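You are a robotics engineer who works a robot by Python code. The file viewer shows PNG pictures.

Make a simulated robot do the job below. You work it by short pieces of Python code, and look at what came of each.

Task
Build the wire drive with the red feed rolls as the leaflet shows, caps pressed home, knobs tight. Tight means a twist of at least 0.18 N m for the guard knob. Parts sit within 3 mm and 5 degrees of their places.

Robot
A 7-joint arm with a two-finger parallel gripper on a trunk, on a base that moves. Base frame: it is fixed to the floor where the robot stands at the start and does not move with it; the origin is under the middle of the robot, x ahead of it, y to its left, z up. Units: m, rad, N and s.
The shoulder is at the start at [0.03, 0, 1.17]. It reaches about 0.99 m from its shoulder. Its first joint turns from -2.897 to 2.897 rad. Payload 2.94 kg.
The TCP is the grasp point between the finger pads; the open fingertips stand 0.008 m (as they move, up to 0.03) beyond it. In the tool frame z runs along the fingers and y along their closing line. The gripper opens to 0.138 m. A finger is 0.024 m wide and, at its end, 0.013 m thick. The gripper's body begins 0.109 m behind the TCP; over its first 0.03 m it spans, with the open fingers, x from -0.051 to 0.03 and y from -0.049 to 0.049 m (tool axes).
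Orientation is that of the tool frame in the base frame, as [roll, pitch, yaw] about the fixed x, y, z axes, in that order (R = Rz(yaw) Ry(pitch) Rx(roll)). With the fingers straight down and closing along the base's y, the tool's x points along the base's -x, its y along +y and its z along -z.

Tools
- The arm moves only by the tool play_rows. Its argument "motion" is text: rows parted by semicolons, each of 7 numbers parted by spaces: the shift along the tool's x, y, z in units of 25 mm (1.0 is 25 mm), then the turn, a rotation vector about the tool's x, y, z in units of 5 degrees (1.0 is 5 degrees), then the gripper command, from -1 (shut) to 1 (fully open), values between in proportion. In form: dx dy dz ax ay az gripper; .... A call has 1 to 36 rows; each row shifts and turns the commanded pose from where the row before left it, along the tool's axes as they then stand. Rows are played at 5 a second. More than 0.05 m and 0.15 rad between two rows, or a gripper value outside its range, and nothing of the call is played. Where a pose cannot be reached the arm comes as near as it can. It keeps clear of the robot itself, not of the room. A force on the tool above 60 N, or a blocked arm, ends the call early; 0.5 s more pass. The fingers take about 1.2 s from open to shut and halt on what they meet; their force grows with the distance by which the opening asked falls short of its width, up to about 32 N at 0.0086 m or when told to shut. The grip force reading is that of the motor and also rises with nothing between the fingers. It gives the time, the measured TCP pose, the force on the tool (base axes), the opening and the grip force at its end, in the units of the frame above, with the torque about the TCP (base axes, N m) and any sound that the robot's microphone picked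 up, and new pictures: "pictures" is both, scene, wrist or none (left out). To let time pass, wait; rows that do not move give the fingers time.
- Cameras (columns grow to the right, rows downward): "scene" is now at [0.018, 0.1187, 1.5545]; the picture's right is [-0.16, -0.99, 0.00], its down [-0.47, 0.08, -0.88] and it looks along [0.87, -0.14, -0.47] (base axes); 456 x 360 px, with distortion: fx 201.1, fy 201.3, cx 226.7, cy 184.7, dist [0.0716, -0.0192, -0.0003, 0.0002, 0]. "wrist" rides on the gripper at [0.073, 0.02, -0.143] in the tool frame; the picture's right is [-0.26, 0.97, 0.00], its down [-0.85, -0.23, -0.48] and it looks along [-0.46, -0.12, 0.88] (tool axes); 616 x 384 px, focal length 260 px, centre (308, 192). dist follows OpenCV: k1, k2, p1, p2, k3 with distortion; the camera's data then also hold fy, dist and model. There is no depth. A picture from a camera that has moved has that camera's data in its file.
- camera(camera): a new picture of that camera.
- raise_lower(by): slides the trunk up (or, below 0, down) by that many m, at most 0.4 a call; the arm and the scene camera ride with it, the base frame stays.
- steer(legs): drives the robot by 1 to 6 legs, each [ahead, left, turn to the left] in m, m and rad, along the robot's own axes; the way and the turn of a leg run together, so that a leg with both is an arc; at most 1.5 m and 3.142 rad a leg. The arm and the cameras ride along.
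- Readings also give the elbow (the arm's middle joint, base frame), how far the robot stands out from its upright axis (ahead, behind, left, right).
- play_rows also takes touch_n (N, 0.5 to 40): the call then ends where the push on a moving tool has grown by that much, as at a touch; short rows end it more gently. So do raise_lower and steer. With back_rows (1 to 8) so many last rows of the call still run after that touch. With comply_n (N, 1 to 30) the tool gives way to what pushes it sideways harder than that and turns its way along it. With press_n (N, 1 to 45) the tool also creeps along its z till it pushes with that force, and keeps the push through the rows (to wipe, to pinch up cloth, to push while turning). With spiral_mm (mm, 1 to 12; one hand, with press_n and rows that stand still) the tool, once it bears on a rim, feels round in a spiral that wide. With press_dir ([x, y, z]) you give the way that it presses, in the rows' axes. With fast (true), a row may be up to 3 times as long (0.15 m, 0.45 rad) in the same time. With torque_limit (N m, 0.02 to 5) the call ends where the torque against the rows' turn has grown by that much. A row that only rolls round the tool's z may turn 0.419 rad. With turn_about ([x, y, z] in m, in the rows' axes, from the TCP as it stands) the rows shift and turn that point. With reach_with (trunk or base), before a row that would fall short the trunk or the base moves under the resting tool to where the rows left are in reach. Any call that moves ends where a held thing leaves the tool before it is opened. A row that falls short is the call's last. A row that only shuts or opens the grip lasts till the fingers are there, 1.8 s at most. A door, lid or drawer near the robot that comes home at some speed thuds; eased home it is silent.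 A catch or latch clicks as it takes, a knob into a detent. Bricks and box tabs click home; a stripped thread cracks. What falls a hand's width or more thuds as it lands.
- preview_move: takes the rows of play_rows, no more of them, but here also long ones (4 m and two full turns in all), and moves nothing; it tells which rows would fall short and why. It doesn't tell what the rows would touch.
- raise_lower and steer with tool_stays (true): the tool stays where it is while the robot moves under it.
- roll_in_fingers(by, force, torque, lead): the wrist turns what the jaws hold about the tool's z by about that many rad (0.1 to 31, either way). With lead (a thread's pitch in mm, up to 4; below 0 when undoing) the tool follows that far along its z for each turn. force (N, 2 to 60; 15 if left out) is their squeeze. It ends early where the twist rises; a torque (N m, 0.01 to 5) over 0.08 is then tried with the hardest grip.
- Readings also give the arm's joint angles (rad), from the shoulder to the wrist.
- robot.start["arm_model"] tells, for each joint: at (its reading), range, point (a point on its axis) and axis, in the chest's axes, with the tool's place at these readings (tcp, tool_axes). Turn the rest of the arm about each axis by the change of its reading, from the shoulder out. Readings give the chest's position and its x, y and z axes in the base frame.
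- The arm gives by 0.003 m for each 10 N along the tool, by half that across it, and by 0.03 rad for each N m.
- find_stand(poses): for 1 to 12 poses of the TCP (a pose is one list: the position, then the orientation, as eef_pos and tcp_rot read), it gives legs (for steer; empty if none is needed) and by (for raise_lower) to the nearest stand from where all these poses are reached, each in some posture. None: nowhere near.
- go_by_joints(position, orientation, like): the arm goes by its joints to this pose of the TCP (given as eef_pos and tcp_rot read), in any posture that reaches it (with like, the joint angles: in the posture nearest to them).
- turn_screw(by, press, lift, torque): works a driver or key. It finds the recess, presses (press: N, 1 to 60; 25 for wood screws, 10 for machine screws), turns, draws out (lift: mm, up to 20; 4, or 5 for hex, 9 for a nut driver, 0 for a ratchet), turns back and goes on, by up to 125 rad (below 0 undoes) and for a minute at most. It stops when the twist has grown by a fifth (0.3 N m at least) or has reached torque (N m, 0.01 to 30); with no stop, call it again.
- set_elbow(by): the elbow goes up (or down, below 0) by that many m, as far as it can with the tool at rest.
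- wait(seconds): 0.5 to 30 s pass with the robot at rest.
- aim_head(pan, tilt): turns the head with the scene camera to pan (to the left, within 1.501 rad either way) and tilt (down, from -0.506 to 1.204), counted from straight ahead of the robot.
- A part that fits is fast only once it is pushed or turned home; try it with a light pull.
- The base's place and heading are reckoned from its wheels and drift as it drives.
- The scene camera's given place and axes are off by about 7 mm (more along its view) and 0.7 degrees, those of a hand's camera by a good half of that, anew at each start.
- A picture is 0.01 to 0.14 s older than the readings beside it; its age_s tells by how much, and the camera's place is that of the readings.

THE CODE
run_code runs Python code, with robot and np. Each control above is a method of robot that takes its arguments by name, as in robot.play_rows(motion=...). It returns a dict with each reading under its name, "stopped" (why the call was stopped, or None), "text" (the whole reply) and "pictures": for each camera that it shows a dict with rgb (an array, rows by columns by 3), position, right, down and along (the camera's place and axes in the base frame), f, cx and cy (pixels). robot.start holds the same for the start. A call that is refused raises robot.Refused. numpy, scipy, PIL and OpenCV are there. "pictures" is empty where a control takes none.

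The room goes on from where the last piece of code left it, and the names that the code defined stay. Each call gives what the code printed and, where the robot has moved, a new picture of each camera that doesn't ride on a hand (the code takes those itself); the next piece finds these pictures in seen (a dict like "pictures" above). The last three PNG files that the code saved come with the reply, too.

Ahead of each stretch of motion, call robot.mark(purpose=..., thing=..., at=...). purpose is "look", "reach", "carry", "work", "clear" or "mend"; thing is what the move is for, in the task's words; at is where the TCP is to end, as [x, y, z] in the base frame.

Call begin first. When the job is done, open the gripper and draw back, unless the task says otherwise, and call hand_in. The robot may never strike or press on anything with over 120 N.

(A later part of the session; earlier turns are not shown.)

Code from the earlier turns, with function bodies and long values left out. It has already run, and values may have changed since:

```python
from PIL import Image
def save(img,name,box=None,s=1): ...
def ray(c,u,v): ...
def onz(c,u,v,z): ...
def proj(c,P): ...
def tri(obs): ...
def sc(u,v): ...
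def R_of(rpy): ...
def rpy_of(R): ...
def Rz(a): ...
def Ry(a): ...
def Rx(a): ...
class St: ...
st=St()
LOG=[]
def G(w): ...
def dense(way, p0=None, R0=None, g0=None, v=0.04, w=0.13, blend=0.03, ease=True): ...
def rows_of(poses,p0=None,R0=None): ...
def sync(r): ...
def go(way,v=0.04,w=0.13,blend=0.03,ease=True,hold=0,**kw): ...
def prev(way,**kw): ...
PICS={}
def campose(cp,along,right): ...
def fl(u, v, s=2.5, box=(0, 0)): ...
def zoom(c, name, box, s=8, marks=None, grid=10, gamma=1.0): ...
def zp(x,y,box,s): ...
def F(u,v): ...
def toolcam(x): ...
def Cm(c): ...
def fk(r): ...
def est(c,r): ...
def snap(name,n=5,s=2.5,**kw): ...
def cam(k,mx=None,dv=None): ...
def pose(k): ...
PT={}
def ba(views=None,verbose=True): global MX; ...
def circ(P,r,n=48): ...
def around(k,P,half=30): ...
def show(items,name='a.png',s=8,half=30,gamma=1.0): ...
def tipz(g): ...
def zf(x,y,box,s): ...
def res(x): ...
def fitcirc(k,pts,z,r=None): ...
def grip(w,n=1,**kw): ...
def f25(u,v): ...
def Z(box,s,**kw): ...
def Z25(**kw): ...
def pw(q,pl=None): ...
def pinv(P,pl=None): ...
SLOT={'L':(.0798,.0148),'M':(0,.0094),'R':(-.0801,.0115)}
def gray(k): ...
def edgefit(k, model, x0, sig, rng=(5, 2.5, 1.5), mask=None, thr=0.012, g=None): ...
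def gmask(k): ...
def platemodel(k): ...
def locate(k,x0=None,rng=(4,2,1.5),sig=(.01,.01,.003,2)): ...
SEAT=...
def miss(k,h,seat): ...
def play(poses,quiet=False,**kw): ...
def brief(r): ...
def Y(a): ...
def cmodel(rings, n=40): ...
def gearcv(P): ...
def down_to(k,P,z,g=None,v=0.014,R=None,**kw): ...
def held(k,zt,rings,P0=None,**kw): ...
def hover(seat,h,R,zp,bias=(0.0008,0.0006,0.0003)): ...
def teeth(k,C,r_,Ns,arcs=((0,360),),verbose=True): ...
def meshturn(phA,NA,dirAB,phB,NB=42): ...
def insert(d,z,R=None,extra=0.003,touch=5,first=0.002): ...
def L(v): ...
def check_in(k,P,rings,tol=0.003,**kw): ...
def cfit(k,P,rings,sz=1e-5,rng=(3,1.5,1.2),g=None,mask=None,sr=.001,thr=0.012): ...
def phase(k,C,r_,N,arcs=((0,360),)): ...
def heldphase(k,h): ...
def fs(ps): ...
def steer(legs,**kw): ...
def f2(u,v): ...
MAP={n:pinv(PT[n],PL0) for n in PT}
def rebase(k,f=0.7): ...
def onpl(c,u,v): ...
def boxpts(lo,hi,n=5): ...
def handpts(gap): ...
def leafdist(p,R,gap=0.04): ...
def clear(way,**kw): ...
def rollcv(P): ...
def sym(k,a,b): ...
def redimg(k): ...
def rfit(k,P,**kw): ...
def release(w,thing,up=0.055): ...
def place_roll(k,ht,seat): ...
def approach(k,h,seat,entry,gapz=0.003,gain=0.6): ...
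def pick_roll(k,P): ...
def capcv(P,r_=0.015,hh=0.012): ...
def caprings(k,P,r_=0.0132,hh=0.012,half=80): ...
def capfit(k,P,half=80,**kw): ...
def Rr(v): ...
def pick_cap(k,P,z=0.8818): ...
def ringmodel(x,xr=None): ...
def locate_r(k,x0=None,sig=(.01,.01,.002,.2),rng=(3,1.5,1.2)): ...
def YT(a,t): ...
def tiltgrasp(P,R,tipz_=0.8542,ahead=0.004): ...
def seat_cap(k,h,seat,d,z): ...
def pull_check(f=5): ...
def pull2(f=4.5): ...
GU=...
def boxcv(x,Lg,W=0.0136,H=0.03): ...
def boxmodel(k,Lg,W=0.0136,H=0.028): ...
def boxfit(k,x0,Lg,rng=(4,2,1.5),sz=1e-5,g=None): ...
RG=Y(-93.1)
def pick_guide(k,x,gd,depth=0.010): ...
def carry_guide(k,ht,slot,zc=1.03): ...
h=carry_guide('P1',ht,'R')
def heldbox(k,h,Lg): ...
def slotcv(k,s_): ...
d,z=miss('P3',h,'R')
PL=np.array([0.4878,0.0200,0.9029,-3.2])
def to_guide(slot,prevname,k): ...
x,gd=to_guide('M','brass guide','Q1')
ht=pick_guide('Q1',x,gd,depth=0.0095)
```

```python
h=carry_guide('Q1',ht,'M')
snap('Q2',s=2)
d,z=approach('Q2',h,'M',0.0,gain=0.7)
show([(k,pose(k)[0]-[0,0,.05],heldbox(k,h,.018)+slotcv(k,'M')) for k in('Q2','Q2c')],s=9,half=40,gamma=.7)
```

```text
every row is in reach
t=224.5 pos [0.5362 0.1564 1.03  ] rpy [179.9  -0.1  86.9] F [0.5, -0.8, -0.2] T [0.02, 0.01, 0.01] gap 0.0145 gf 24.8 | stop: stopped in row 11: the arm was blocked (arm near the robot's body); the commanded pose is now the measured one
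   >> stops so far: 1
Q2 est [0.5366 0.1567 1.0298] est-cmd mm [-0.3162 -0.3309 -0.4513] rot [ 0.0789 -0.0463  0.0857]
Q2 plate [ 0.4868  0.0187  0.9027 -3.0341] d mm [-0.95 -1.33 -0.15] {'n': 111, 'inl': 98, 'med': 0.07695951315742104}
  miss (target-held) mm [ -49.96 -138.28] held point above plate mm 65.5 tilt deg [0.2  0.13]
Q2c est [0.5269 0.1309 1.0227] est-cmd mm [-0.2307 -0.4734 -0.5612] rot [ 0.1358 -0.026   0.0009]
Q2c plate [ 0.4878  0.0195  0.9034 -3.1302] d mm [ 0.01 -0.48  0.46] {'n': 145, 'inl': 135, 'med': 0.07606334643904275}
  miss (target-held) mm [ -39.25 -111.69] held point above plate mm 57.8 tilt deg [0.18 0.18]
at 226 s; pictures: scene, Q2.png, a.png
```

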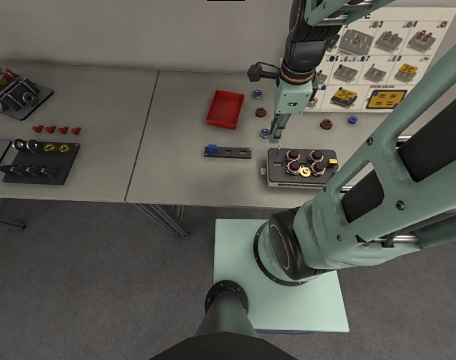

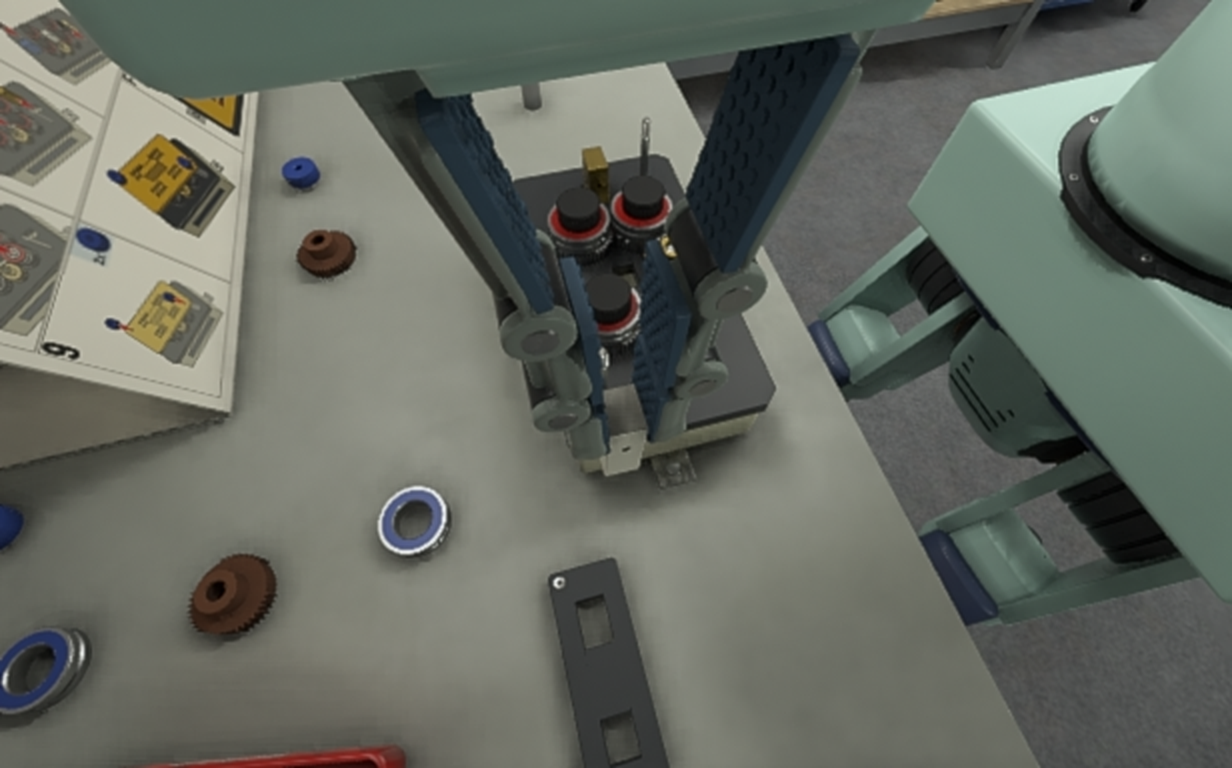

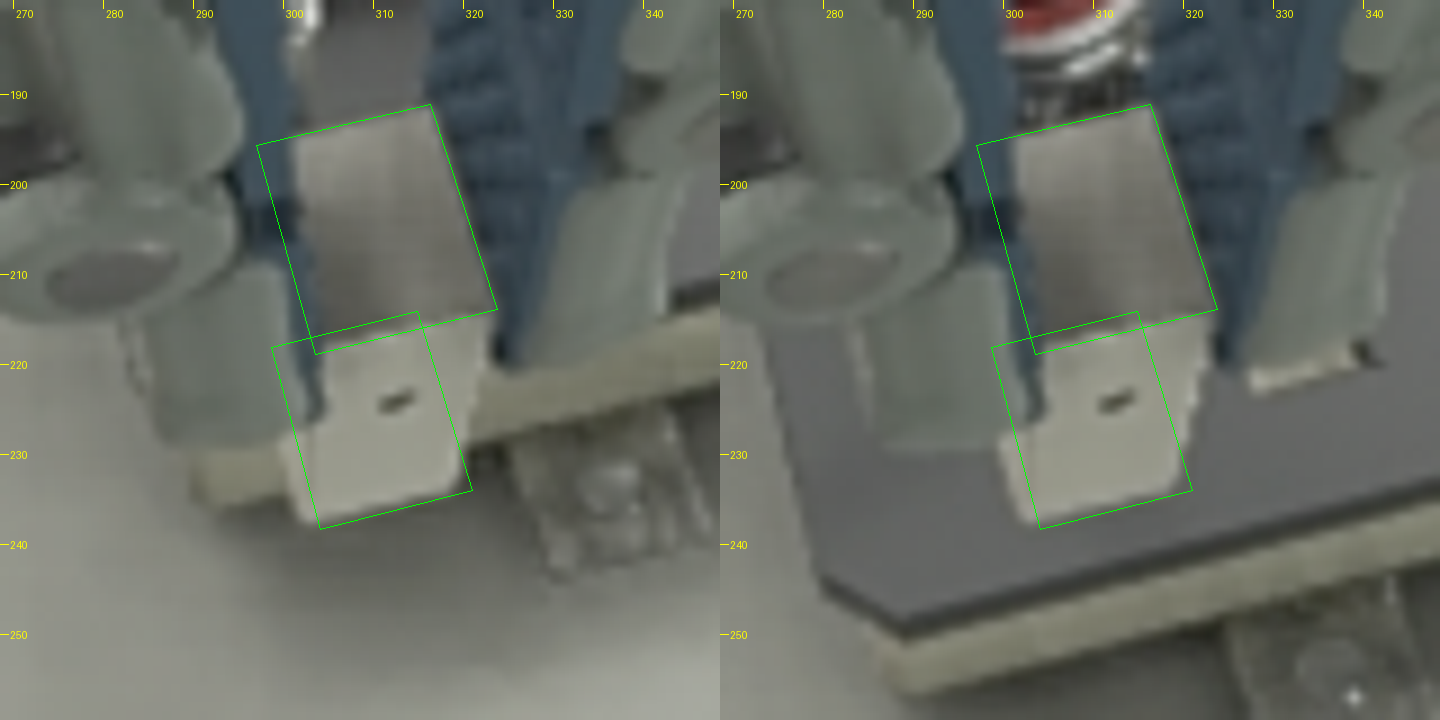

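```python
print(st.r['text']); print(LOG[-2]['joint angles'],LOG[-3]['joint angles'])
_play0=play
def play(poses,quiet=False,**kw):
    r=_play0(poses,quiet=quiet,**kw)
    if (r['stopped'] and not (('touch_n' in kw or 'torque_limit' in kw or 'spiral_mm' in kw) and 'blocked' not in r['stopped'] and 'left' not in r['stopped'])) or 'out of reach' in r['text']:
        brief(r); raise RuntimeError('unexpected stop')
    return r
_approach0=approach
def approach(k,h,seat,entry,gapz=0.003,gain=0.6):
    d,z=miss(k,h,seat); dz=z-entry-gapz
    assert np.abs(d).max()<0.006 and 0<dz<0.025,'too far off'
    go([(st.p+d*gain-[0,0,dz*0.4],None,None),(st.p+d*gain-[0,0,dz],None,None)],v=0.006,blend=0,ease=False,quiet=True)
    snap(k+'c',s=0); return miss(k+'c',h,seat)
K2=onz(cam('N2'),*F(*f2(929,464)),0.8625); print('knob2',K2,tri([(cam('N2'),*F(*f2(929,464))),(cam('C1'),*F(*f2(559,99)))]))
for a_ in (-90,-75,-60,-45,-30):
    row=[]
    for t_ in (15,20,25,30,35):
        R_=YT(a_,t_); gp=tiltgrasp(K2,R_,0.856); wr=gp-0.272*R_[:,2]
        row.append('%2d:%.3f x%.3f'%(t_,leafdist(gp,R_,0.04),wr[0]))
    print(a_,row)
```

```text
time: 226.2
eef_pos: [0.5272, 0.1316, 1.0238]
tcp_rot: [3.139, -0.003, 1.516]
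force: [0.6, -0.1, -0.7]
wrist_torque: [-0.03, -0.01, 0.04]
finger_gap: 0.0145
grasp_force: 25.1
joint angles: [-0.26, -0.045, -0.243, 2.318, -0.01, 0.864, 1.634]
elbow: [0.236, 0.1283, 1.4944]
joints allow a turn about the tool's z of: [0.0, -4.538]
trunk travel left (down, up): [-0.354, 0.1]
robot x, y, heading: [0.1866, 0.1283, -0.018]
stands out: [0.386, 0.283, 0.283, 0.283]
chest position: [0.1886, 0.133, 1.1348]
chest axes: [[0.9999, -0.0171, 0.0], [0.0171, 0.9999, 0.0001], [0.0, -0.0001, 1.0]]
head pan, tilt: [0.0, 1.15]
stops so far: 2
stopped in row 7: the arm was blocked (arm near the robot's body); the commanded pose is now the measured one
[-0.302, -0.026, -0.202, 2.272, -0.005, 0.892, 1.71] [-0.73, 0.384, -0.41, 2.215, 0.279, 0.592, 1.723]
knob2 [0.8953 0.0461 0.8625] (array([0.8922, 0.0506, 0.8664]), [0.0012455378494554876, 0.0012455378494552567])
-90 ['15:0.027 x0.895', '20:0.039 x0.895', '25:0.052 x0.895', '30:0.065 x0.895', '35:0.066 x0.895']
-75 ['15:0.013 x0.876', '20:0.025 x0.870', '25:0.038 x0.863', '30:0.051 x0.857', '35:0.058 x0.852']
-60 ['15:0.005 x0.858', '20:0.012 x0.846', '25:0.024 x0.834', '30:0.036 x0.822', '35:0.047 x0.811']
-45 ['15:0.002 x0.843', '20:0.006 x0.825', '25:0.011 x0.808', '30:0.021 x0.791', '35:0.031 x0.776']
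-30 ['15:0.000 x0.831', '20:0.002 x0.809', '25:0.004 x0.788', '30:0.007 x0.768', '35:0.015 x0.749']
at 226 s; pictures: none, as the robot has not moved
```

```python
robot.mark(purpose='carry',thing='white guide',at=[0.488,0.02,0.955])
r=robot.raise_lower(by=0.035); st.r=r; brief(r)
r=steer([[-0.11,-0.115,0.0]])
snap('Q3',s=2); rebase('Q3',1.0)
x=locate('Q3',rng=(7,4,2,1.5)); print(r['joint angles'])
```

```text
t=226.8 pos [0.5272 0.1315 1.0238] rpy [179.8  -0.2  86.8] F [0.2, -0.2, 0.4] T [0.0, 0.01, 0.02] gap 0.0145 gf 25.3 | stop: the arm was blocked (arm near the robot's body); the commanded pose is now the measured one
   >> stops so far: 3
   >> stopped: the arm was blocked (arm near the robot's body); the commanded pose is now the measured one
t=228.3 pos [0.4143 0.0163 1.0215] rpy [179.7  -0.3  86.8] F [-0.3, 1.0, 0.2] T [0.06, -0.03, -0.02] gap 0.0145 gf 25.5 | stop: None
   >> stops so far: 3
[0.0746, 0.0168, -0.014] [0.0754, 0.019, 1.1338] [[0.9998, -0.0179, 0.0009], [0.0179, 0.9998, 0.0009], [-0.0009, -0.0008, 1.0]]
Q3 est [0.4133 0.016  1.022 ] est-cmd mm [-0.669  -0.5191  0.2425] rot [ 0.2379 -0.2001 -0.2975]
Q3 plate [ 0.4869  0.0175  0.9024 -3.2033] d mm [-0.9  -2.47 -0.52] {'n': 187, 'inl': 170, 'med': 0.13267645358001426}
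[-0.258, -0.047, -0.243, 2.32, -0.009, 0.862, 1.632]
at 228 s; pictures: scene, Q3.png
```

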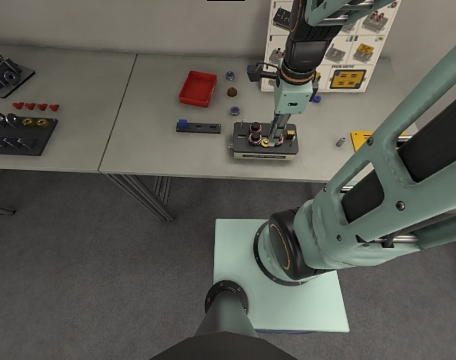

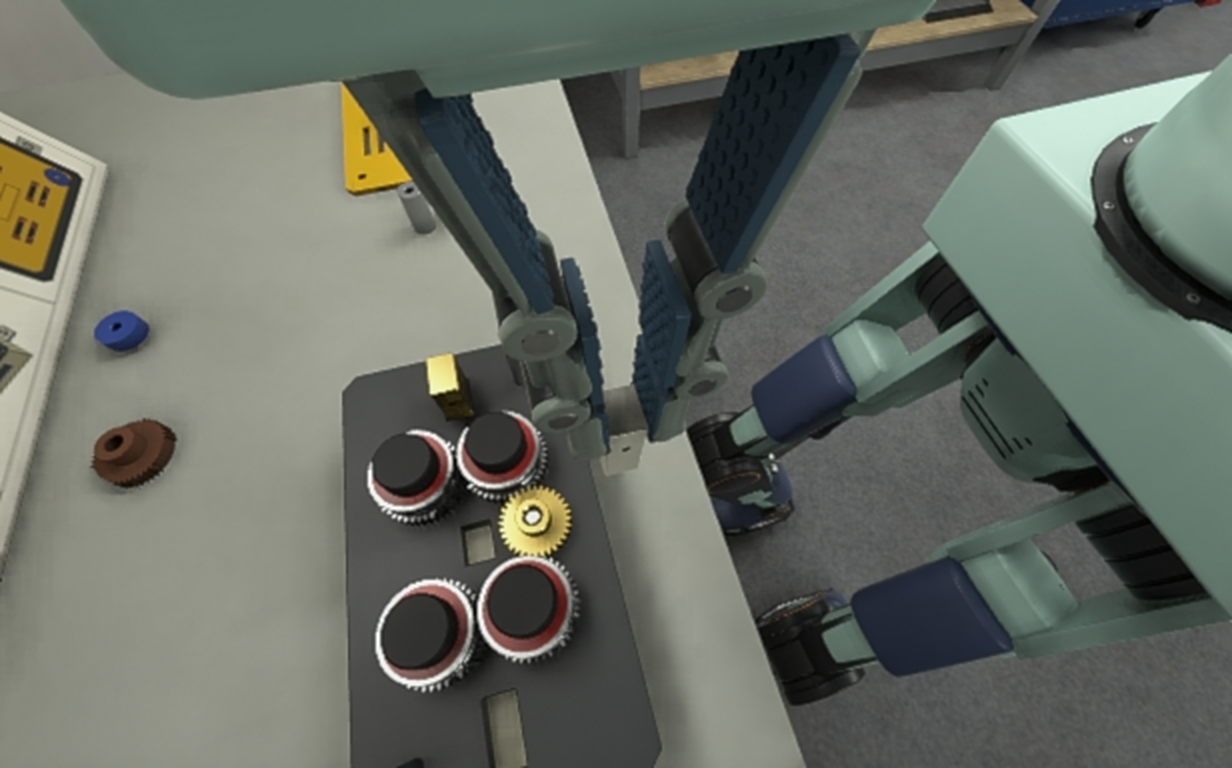

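```python
PL=np.array([0.4872,0.0177,0.9028,-3.2])
def guidecv(top,bot,Lg,W=0.014):
    C=np.array([[Lg/2,W/2,0],[-Lg/2,W/2,0],[-Lg/2,-W/2,0],[Lg/2,-W/2,0],[Lg/2,W/2,0]])
    return [top+C,bot+C]+[np.array([top+c_,bot+c_]) for c_ in C[:4]]
snap('Q3',n=12,s=0)
cv=guidecv(np.array([0.0001,-0.0002,0.0216]),np.array([-0.0002,0.0012,0.0616]),.018)
im1=zoom('Q3',None,(288,183,338,248),14,marks=[proj(cam('tool'),c_) for c_ in cv],gamma=.9)
im2=zoom('Q2c',None,(288,183,338,248),14,gamma=.9)
o=Image.new('RGB',(1400,910));o.paste(im1,(0,0));o.paste(im2,(700,0));o.save('a.png')
```

```text
Q3 est [0.4133 0.016  1.022 ] est-cmd mm [0. 0. 0.] rot [0. 0. 0.]
at 228 s; pictures: a.png
```

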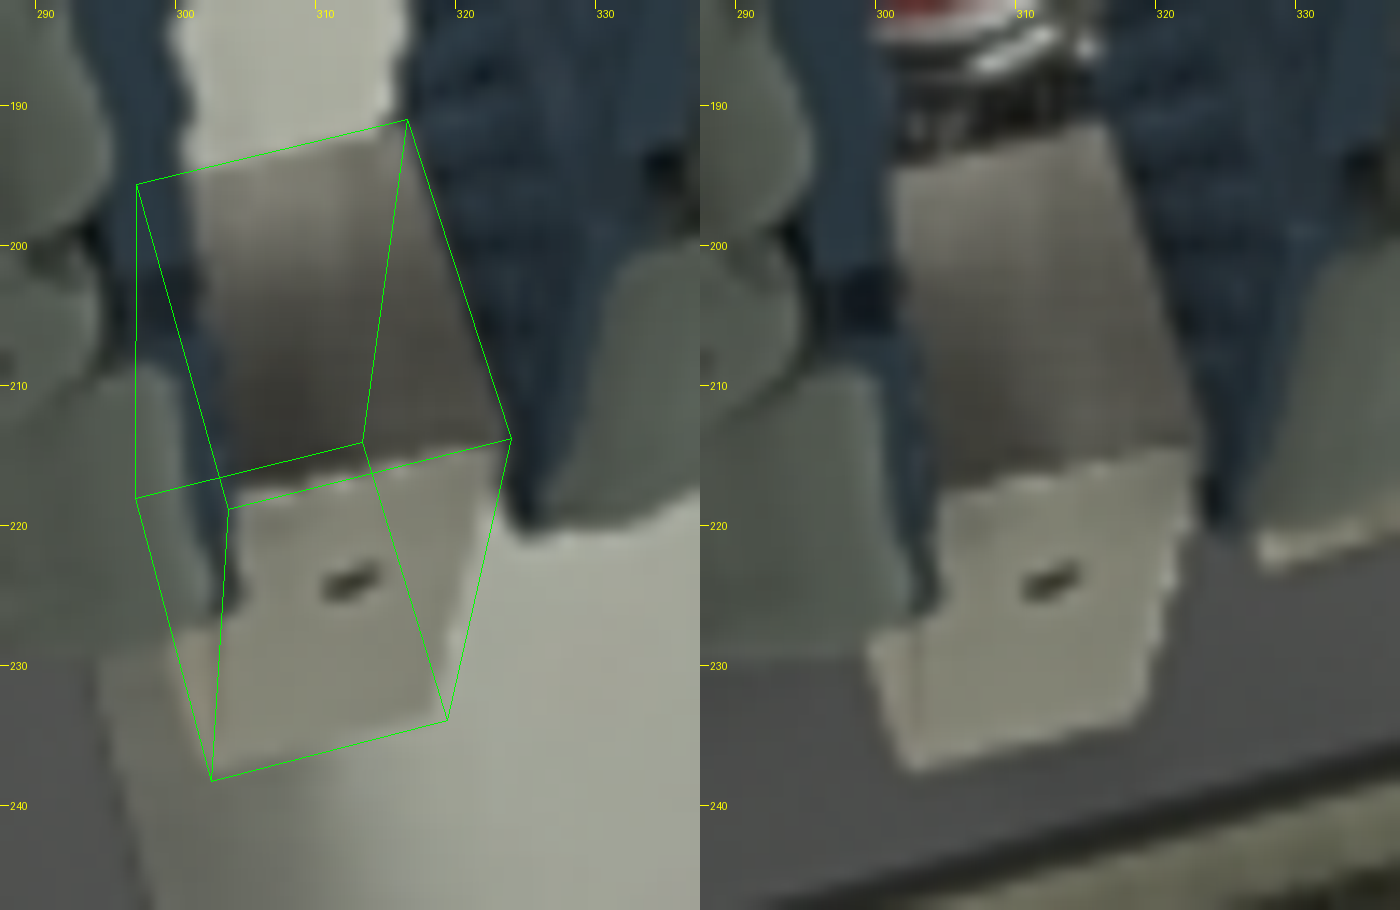

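```python
h=np.array([-0.0003,0.0015,0.0616]); Rp=Y(-90+PL[3])@Rx(2.0); print(Rp@(h-[0.0001,0,0.0216]))
tgt=hover('M',h,Rp,0.018,bias=(0,0,0))
way=[([tgt[0]-0.003,tgt[1],1.02],Rp,None),(tgt,Rp,None)]
prev(way+[(tgt-[0,0,.032],None,None)])
r=go(way,v=0.02,blend=0.01)
snap('Q4',s=0)
d,z=approach('Q4',h,'M',0.0,gain=0.7)
show([(k,pose(k)[0]-[0,0,.05],slotcv(k,'M')) for k in('Q4','Q4c')],s=8,half=45,gamma=.7)
```

```text
[ 0.0001 -0.0004 -0.04  ]
every row is in reach
t=230.2 pos [0.4883 0.0204 0.9837] rpy [-178.3   -0.1   86.9] F [-0.4, 0.6, -0.1] T [-0.02, -0.02, -0.03] gap 0.0145 gf 25.0 | stop: None
   >> stops so far: 3
Q4 est [0.4878 0.0197 0.9826] est-cmd mm [-0.11    1.7272  0.1669] rot [ 0.1152 -0.323  -0.0209]
Q4 plate [ 0.4863  0.0187  0.9032 -3.2165] d mm [-0.91  0.98  0.44] {'n': 179, 'inl': 167, 'med': 0.09325447758769578}
  miss (target-held) mm [-1.14 -0.87] held point above plate mm 17.7 tilt deg [-1.67  0.23]
Q4c est [0.4866 0.0187 0.968 ] est-cmd mm [-0.453   1.3034  0.34  ] rot [ 0.0509 -0.3062  0.0967]
Q4c plate [ 0.4866  0.0192  0.9028 -3.1028] d mm [-0.59  1.46  0.01] {'n': 180, 'inl': 166, 'med': 0.10261542484095232}
  miss (target-held) mm [0.34 0.71] held point above plate mm 3.6 tilt deg [-1.69  0.16]
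at 231 s; pictures: scene, a.png
```

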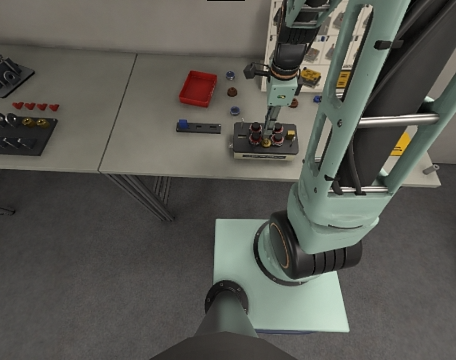

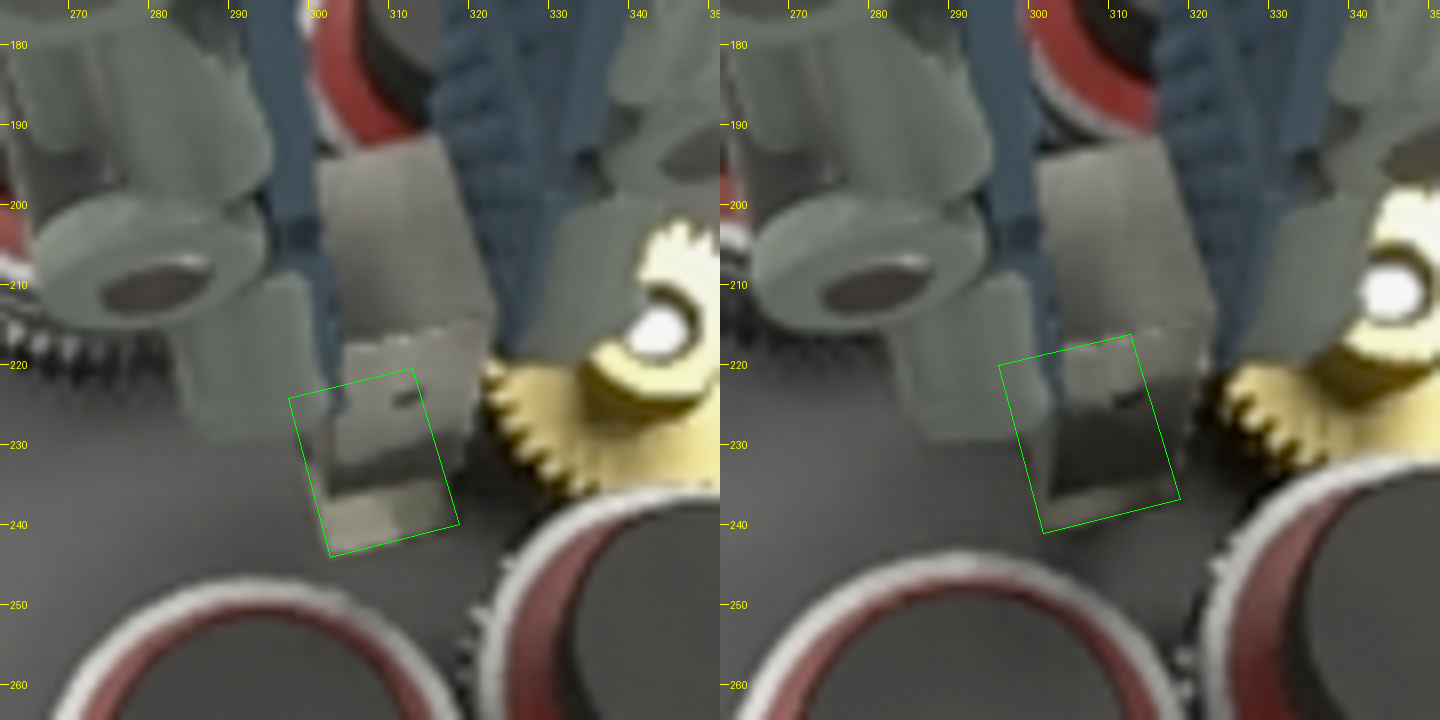

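```python
r=insert(d*0.8,z+0.010,None,touch=6,first=0.001,extra=0.004)
snap('Q5',s=0); d,z=miss('Q5',h,'M')
show([(k,pose(k)[0]-[0,0,.05],slotcv(k,'M')) for k in('Q5',)],s=7,half=50,gamma=.7)
```

```text
t=232.6 pos [0.4878 0.0191 0.9563] rpy [-177.8   -0.1   86.7] F [-0.9, -0.8, 0.1] T [0.05, -0.02, 0.01] gap 0.0137 gf 25.2 | stop: stopped in row 5: the force on the tool changed by as much as was asked; the commanded pose now lies on the row's line, as far along as the tool got
   >> stops so far: 3
Q5 est [0.4872 0.0189 0.9548] est-cmd mm [-0.1105  0.9829 -0.447 ] rot [ 0.0843  0.1549 -0.0471]
Q5 plate [ 0.4861  0.0184  0.9028 -3.2351] d mm [-1.1   0.75  0.02] {'n': 184, 'inl': 167, 'med': 0.118133852107407}
  miss (target-held) mm [-0.3  -0.29] held point above plate mm -9.6 tilt deg [-2.15  0.2 ]
at 233 s; pictures: scene, a.png
```

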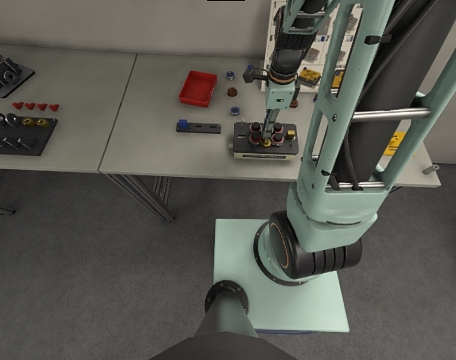

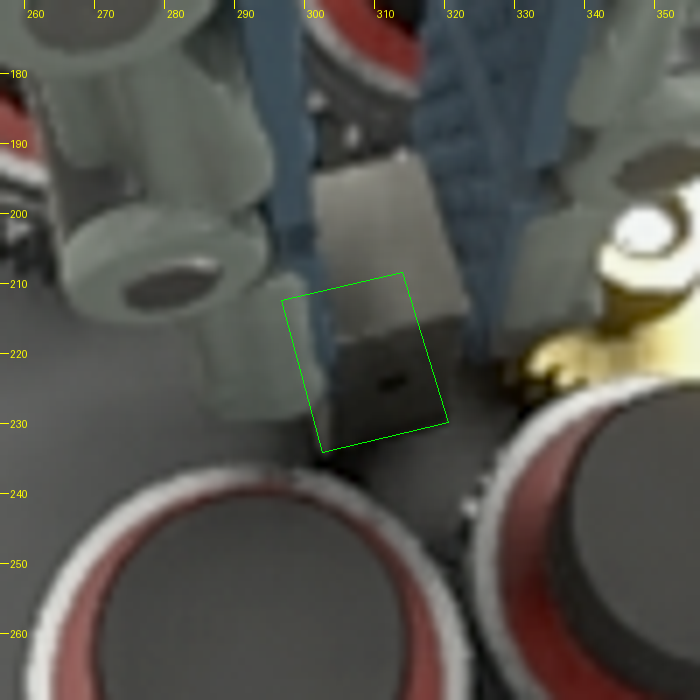

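```python
PL=np.array([0.4865,0.0186,0.9028,-3.2])
GU['L']['c']=np.array([0.572,0.3144,0.8887]); RG=Y(-93.2)
def pick_guide(k,x,gd,depth=0.010):
    r=down_to(k,x,0.8887-depth+0.030,v=0.012)
    snap(k+'a',s=0); x2=boxfit(k+'a',x,gd['L']); p_,R_=pose(k+'a'); t=R_.T@(x2[:3]-p_); print('  in tool',t)
    assert st.fit['inl']>=22 and np.abs(t[:2]).max()<0.004
    if abs(t[1])>0.0006: play([(st.p+R_[:,1]*t[1]*0.8,st.R,G(0.021))],quiet=True)
    r=grip(0.005); assert abs(r['finger_gap']-0.014)<0.003
    snap(k+'b',s=0); x3=boxfit(k+'b',x2,gd['L']); p_,R_=pose(k+'b'); ht=R_.T@(x3[:3]-p_); print('  top in tool',ht)
    show([(k+'a',x2[:3],boxcv(x2,gd['L'])),(k+'b',x3[:3],boxcv(x3,gd['L']))],s=8,half=40,gamma=.8)
    return ht
x,gd=to_guide('L','white guide','R1')
assert st.fit['inl']>=25
ht=pick_guide('R1',x,gd,depth=0.0115)
```

```text
t=236.1 pos [0.5729 0.3173 0.945 ] rpy [179.9  -0.1  86.6] F [1.2, 0.3, 0.0] T [0.01, -0.03, 0.0] gap 0.0273 gf 0.1 | stop: None
   >> stops so far: 3
R1 est [0.5721 0.3165 0.9445] est-cmd mm [ 0.1257  2.1301 -0.5397] rot [ 0.1925 -0.0064 -0.1136]
R1 box [ 0.5723  0.3149  0.8887 -2.5621] {'n': 40, 'inl': 30, 'med': 0.20392440380061733}
t=237.4 pos [0.5732 0.3146 0.9083] rpy [-180.    -0.2   86.7] F [-0.3, 0.0, -0.4] T [0.0, 0.02, -0.01] gap 0.0273 gf 0.0 | stop: None
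   >> stops so far: 3
R1a est [0.5721 0.3143 0.9073] est-cmd mm [-0.0176  1.4742 -0.4275] rot [ 0.2293  0.0024 -0.0884]
R1a box [ 0.5731  0.3145  0.8887 -2.0216] {'n': 38, 'inl': 22, 'med': 0.35078601230385353}
  in tool [0.0002 0.0009 0.0186]
t=238.8 pos [0.572  0.3157 0.9077] rpy [-180.    -0.2   86.7] F [0.1, 0.2, 0.0] T [0.03, -0.01, -0.02] gap 0.014 gf 27.8 | stop: None
   >> mean force: [0.08, 0.43, -0.3]
   >> stops so far: 3
R1b est [0.5719 0.3151 0.9072] est-cmd mm [-0.9554  2.3758 -0.5419] rot [ 0.1968  0.0077 -0.0636]
R1b box [ 0.5722  0.3158  0.8887 -2.7724] {'n': 34, 'inl': 20, 'med': 0.32743756023061166}
  top in tool [0.0007 0.0002 0.0185]
at 239 s; pictures: scene, b.png, a.png
```

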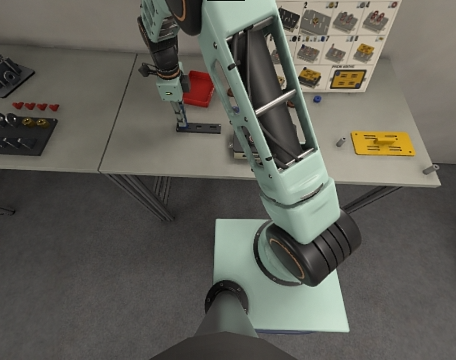

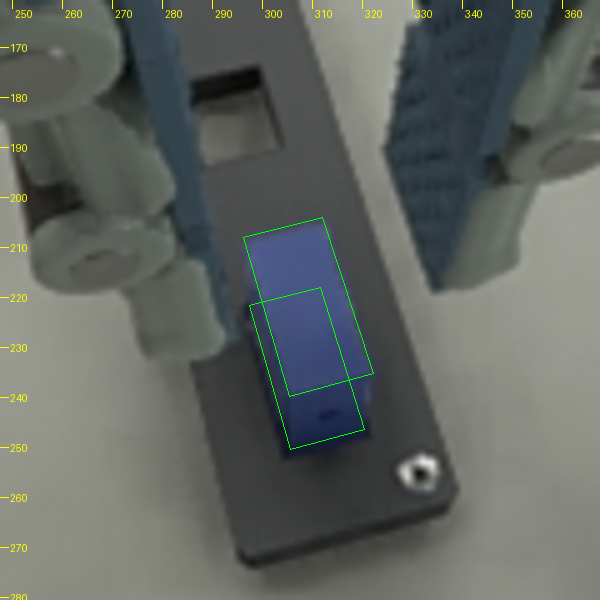

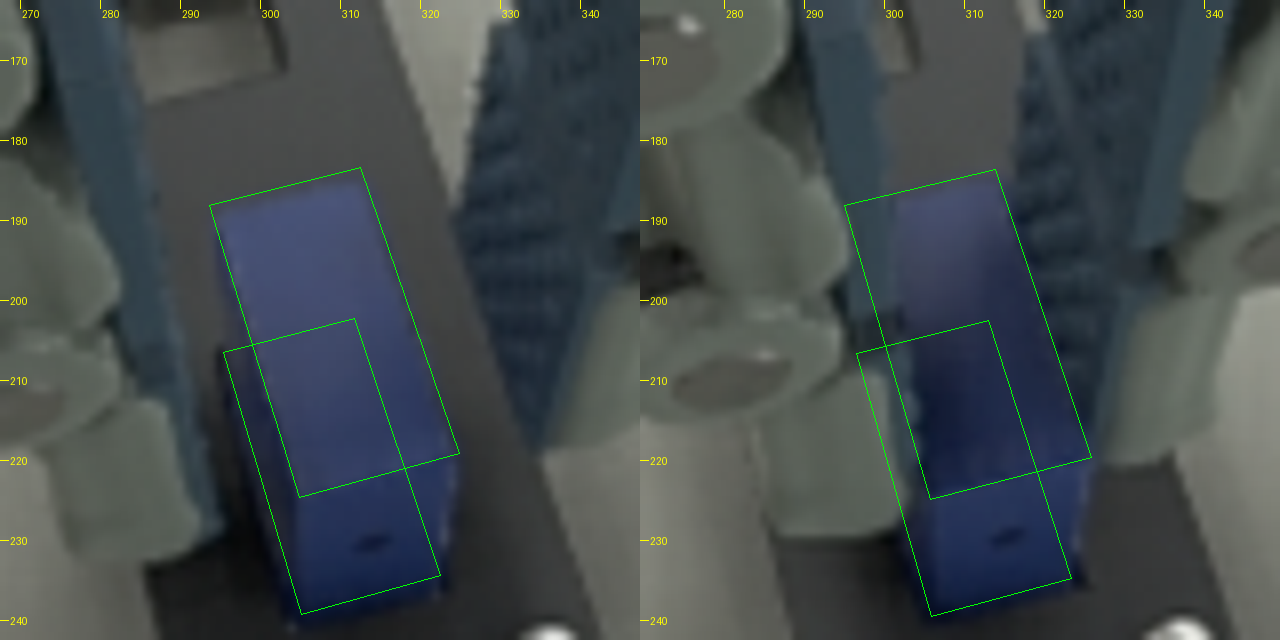

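```python
ht=np.array([0.0013,0,0.0185])
h=carry_guide('R1',ht,'L')
snap('R2',n=10,s=0); d,z=miss('R2',h,'L')
cv=guidecv(ht,h,.028)
zoom('R2','a.png',(278,175,348,260),11,marks=[proj(cam('tool'),c_) for c_ in cv[:2]]+[proj(cam('R2'),slotcv('R2','L')[0])],gamma=.7)
```

```text
every row is in reach
t=242.2 pos [0.4919 0.0973 0.9787] rpy [-179.7    0.2   86.7] F [-0.2, 0.2, -0.9] T [-0.01, 0.0, 0.01] gap 0.014 gf 27.3 | stop: None
   >> stops so far: 3
R2 est [0.4909 0.0971 0.9788] est-cmd mm [ 0.0008  0.0716 -0.517 ] rot [-0.185   0.3855 -0.0568]
R2 plate [ 0.486   0.0189  0.9035 -3.1331] d mm [-0.46  0.28  0.69] {'n': 202, 'inl': 185, 'med': 0.09853577986086005}
  miss (target-held) mm [-0.16  0.4 ] held point above plate mm 16.8 tilt deg [-0.39 -0.18]
at 242 s; pictures: scene, a.png
```

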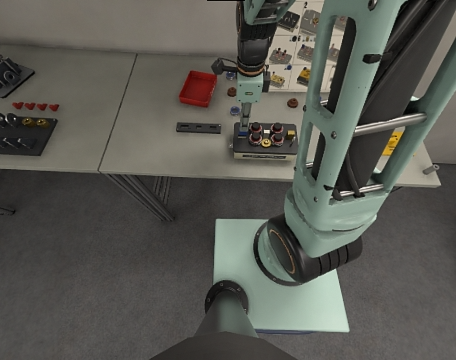

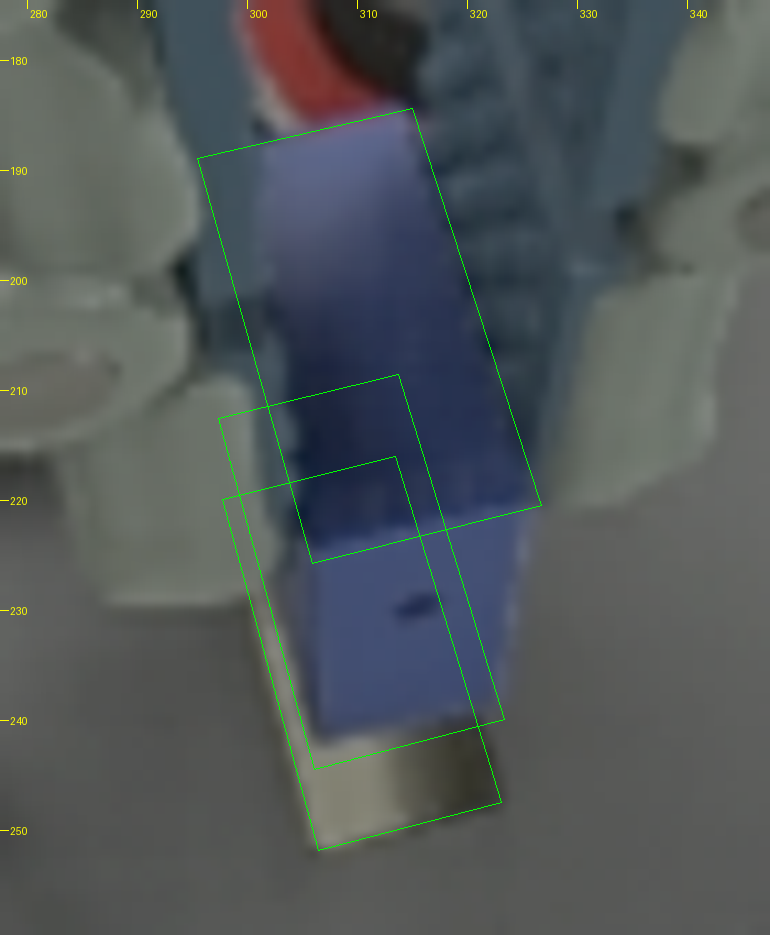

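```python
h=np.array([0.0002,-0.0001,0.0585])
d,z=approach('R2',h,'L',0.0,gain=0.8)
assert np.abs(d).max()<0.002
r=insert(d*0.8,z+0.010,None,touch=6,first=0.001,extra=0.004)
snap('R3',s=2); d,z=miss('R3',h,'L')
```

```text
R2 plate [ 0.486   0.0189  0.9035 -3.1331] d mm [-0.46  0.28  0.69] {'n': 202, 'inl': 185, 'med': 0.09853577986086005}
  miss (target-held) mm [-0.   1.5] held point above plate mm 16.8 tilt deg [-0.39 -0.18]
R2c est [0.4913 0.0993 0.966 ] est-cmd mm [0.4034 1.0466 0.4541] rot [-0.1914 -0.0888 -0.0252]
R2c plate [ 0.4862  0.0196  0.9028 -3.1213] d mm [-0.25  0.98 -0.  ] {'n': 188, 'inl': 173, 'med': 0.06954323148250378}
  miss (target-held) mm [-0.69  0.03] held point above plate mm 4.7 tilt deg [ 0.09 -0.19]
t=244.8 pos [0.4932 0.0998 0.9532] rpy [179.9   0.1  86.7] F [-0.7, 0.3, 1.1] T [0.07, 0.02, 0.0] gap 0.014 gf 27.6 | stop: stopped in row 5: the force on the tool changed by as much as was asked; the commanded pose now lies on the row's line, as far along as the tool got
   >> stops so far: 3
R3 est [0.4918 0.0988 0.9524] est-cmd mm [ 1.4858  0.501  -0.2675] rot [-0.0862 -0.1355 -0.0453]
R3 plate [ 0.4871  0.019   0.9028 -3.1683] d mm [0.57 0.44 0.03] {'n': 195, 'inl': 185, 'med': 0.08906180209096731}
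  miss (target-held) mm [-0.38 -0.1 ] held point above plate mm -9.0 tilt deg [ 0.14 -0.09]
at 245 s; pictures: scene, R3.png
```

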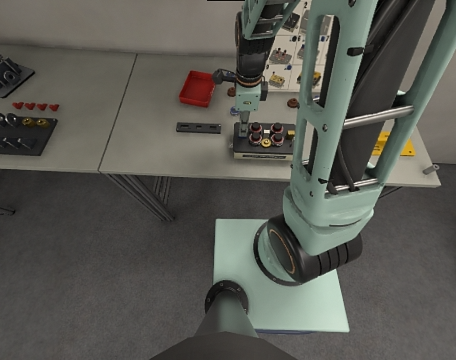

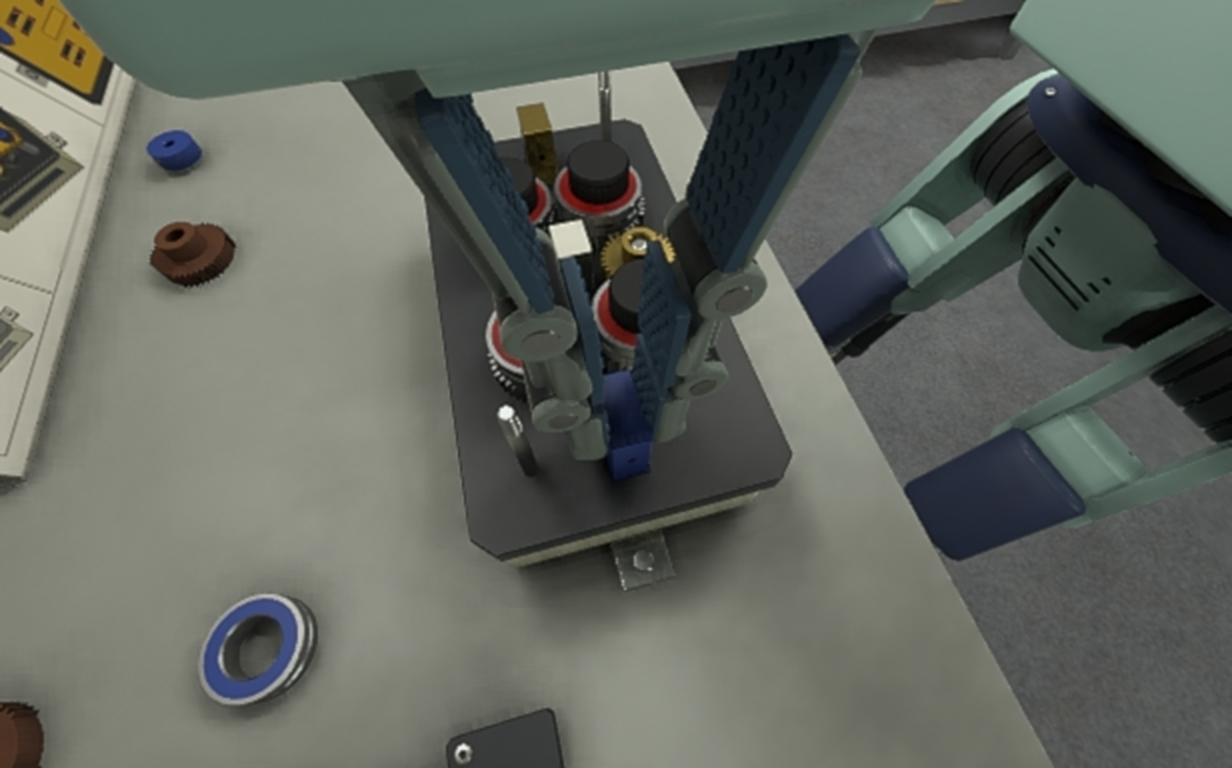

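```python
PL=np.array([0.4866,0.0190,0.9028,-3.17])
def spcv(P,r_=0.008): return [circ(P,r_),circ(P,0.0035),circ(P-[0,0,0.038],r_)]
release(0.019,'blue guide')
P=pw(MAP['sp1']); P[2]=0.8865
robot.mark(purpose='reach',thing='spacer',at=L([*P[:2],0.901]))
way=[(st.p+[0,0,0.06],None,None),([P[0],P[1]+0.018,1.005],RG,G(0.032)),([P[0],P[1],0.945],RG,None)]
r=go(way,v=0.04,blend=0.016)
snap('S1',s=2)
P=cfit('S1',P,[(0,.0035,1)],rng=(4,2,1.2))
show([('S1',P,spcv(P)),('A3',PT['sp1'],spcv(PT['sp1']))],s=8,half=45)
```

```text
t=248.8 pos [ 0.488  -0.2557  0.9463] rpy [-179.9    0.3   86.9] F [0.1, 0.9, -0.8] T [-0.04, 0.01, 0.02] gap 0.0319 gf 0.0 | stop: None
   >> stops so far: 3
S1 est [ 0.4883 -0.2564  0.9459] est-cmd mm [0.3369 0.684  0.8955] rot [-0.319   0.0925  0.1165]
S1 circle [ 0.4882 -0.2565  0.8865 -0.0001] {'n': 40, 'inl': 40, 'med': 0.13548917754007433}
at 249 s; pictures: scene, S1.png, a.png
```

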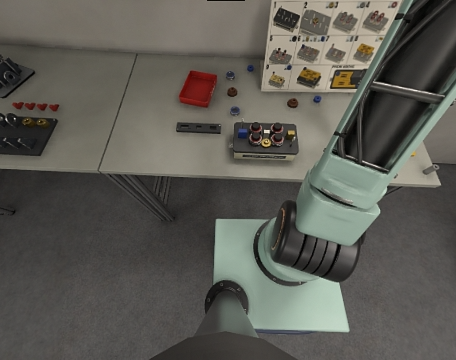

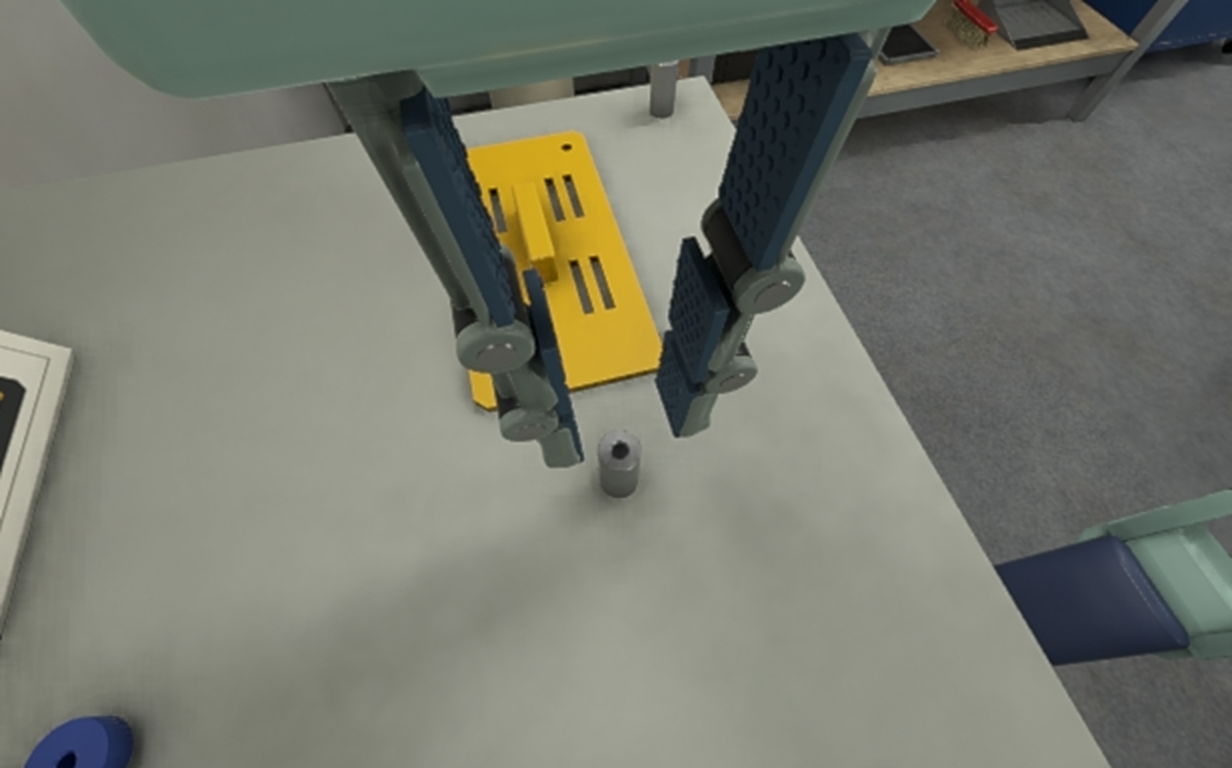

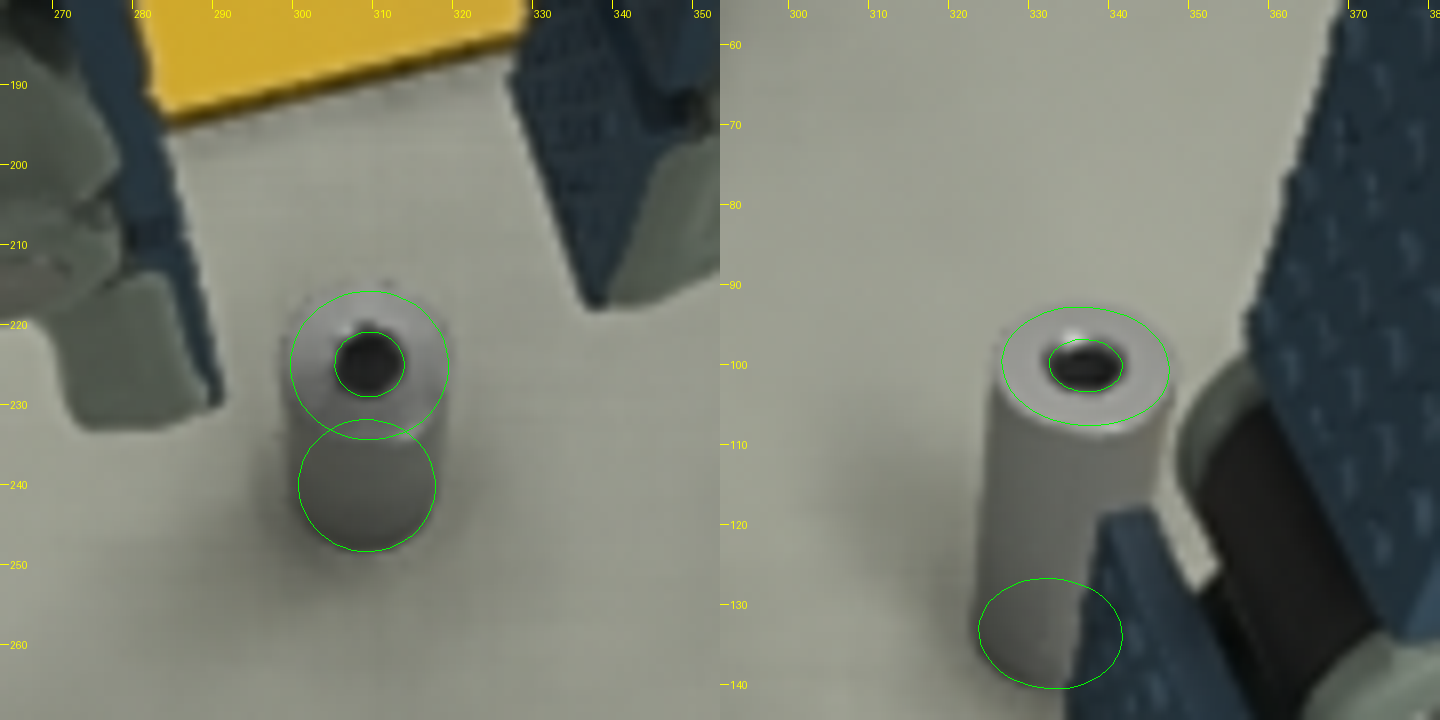

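```python
SPH=[(0,.0035,1)]
def pick_sp(k,P):
    r=down_to(k,P,0.9012,v=0.012)
    snap(k+'a',s=0); t=check_in(k+'a',P,SPH)
    assert st.fit['inl']>=22 and np.abs(t[:2]).max()<0.004
    R_=pose(k+'a')[1]
    if abs(t[1])>0.0007: play([(st.p+R_[:,1]*t[1]*0.8,st.R,G(0.025))],quiet=True)
    r=grip(0.009); assert abs(r['finger_gap']-0.017)<0.003
    snap(k+'b',n=8,s=0); ht,q=held(k+'b',pose(k+'b')[0][2]-P[2],SPH)
    hb,q=held(k+'b',0,[(0,.0085,1,110,250)],P0=ht+[0,0,0.038],sr=0.0002)
    zoom(k+'b','a.png',(278,175,348,250),10,marks=[proj(cam('tool'),c_) for c_ in (circ(ht,.0035),circ(ht,.0085),circ(hb,.0085))],gamma=.8)
    rebase(k+'b'); return ht,hb
ht,hb=pick_sp('S1',P)
```

```text
t=250.2 pos [ 0.4887 -0.2567  0.9004] rpy [-179.9    0.3   86.9] F [0.0, 0.1, -0.1] T [-0.01, -0.01, -0.03] gap 0.0319 gf 0.0 | stop: None
   >> stops so far: 3
S1a est [ 0.4889 -0.2573  0.8997] est-cmd mm [ 1.0211 -0.1124 -0.5628] rot [-0.3119  0.053   0.1497]
S1a circle [ 0.4892 -0.2561  0.8865 -0.0002] {'n': 35, 'inl': 35, 'med': 0.07561923565191735}
  in tool [0.0013 0.0003 0.0132]
t=251.0 pos [ 0.4887 -0.2566  0.9002] rpy [-179.9    0.3   86.9] F [0.7, -0.6, 0.6] T [0.01, 0.01, 0.01] gap 0.0175 gf 24.0 | stop: None
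   >> mean force: [0.04, 0.07, 0.12]
   >> stops so far: 3
S1b est [ 0.4889 -0.2573  0.8996] est-cmd mm [ 0.9878 -0.0481 -0.7258] rot [-0.3109  0.0535  0.1498]
_t circle [-0.001  -0.0007 -0.0131 -0.0001] {'n': 39, 'inl': 34, 'med': 0.23551256361779174}
  held in tool [ 0.001  -0.0007  0.0131]
_t circle [-0.0008  0.0001 -0.0511  0.    ] {'n': 34, 'inl': 34, 'med': 0.054126938262055724}
  held in tool [0.0008 0.0001 0.0511]
at 251 s; pictures: scene, a.png
```

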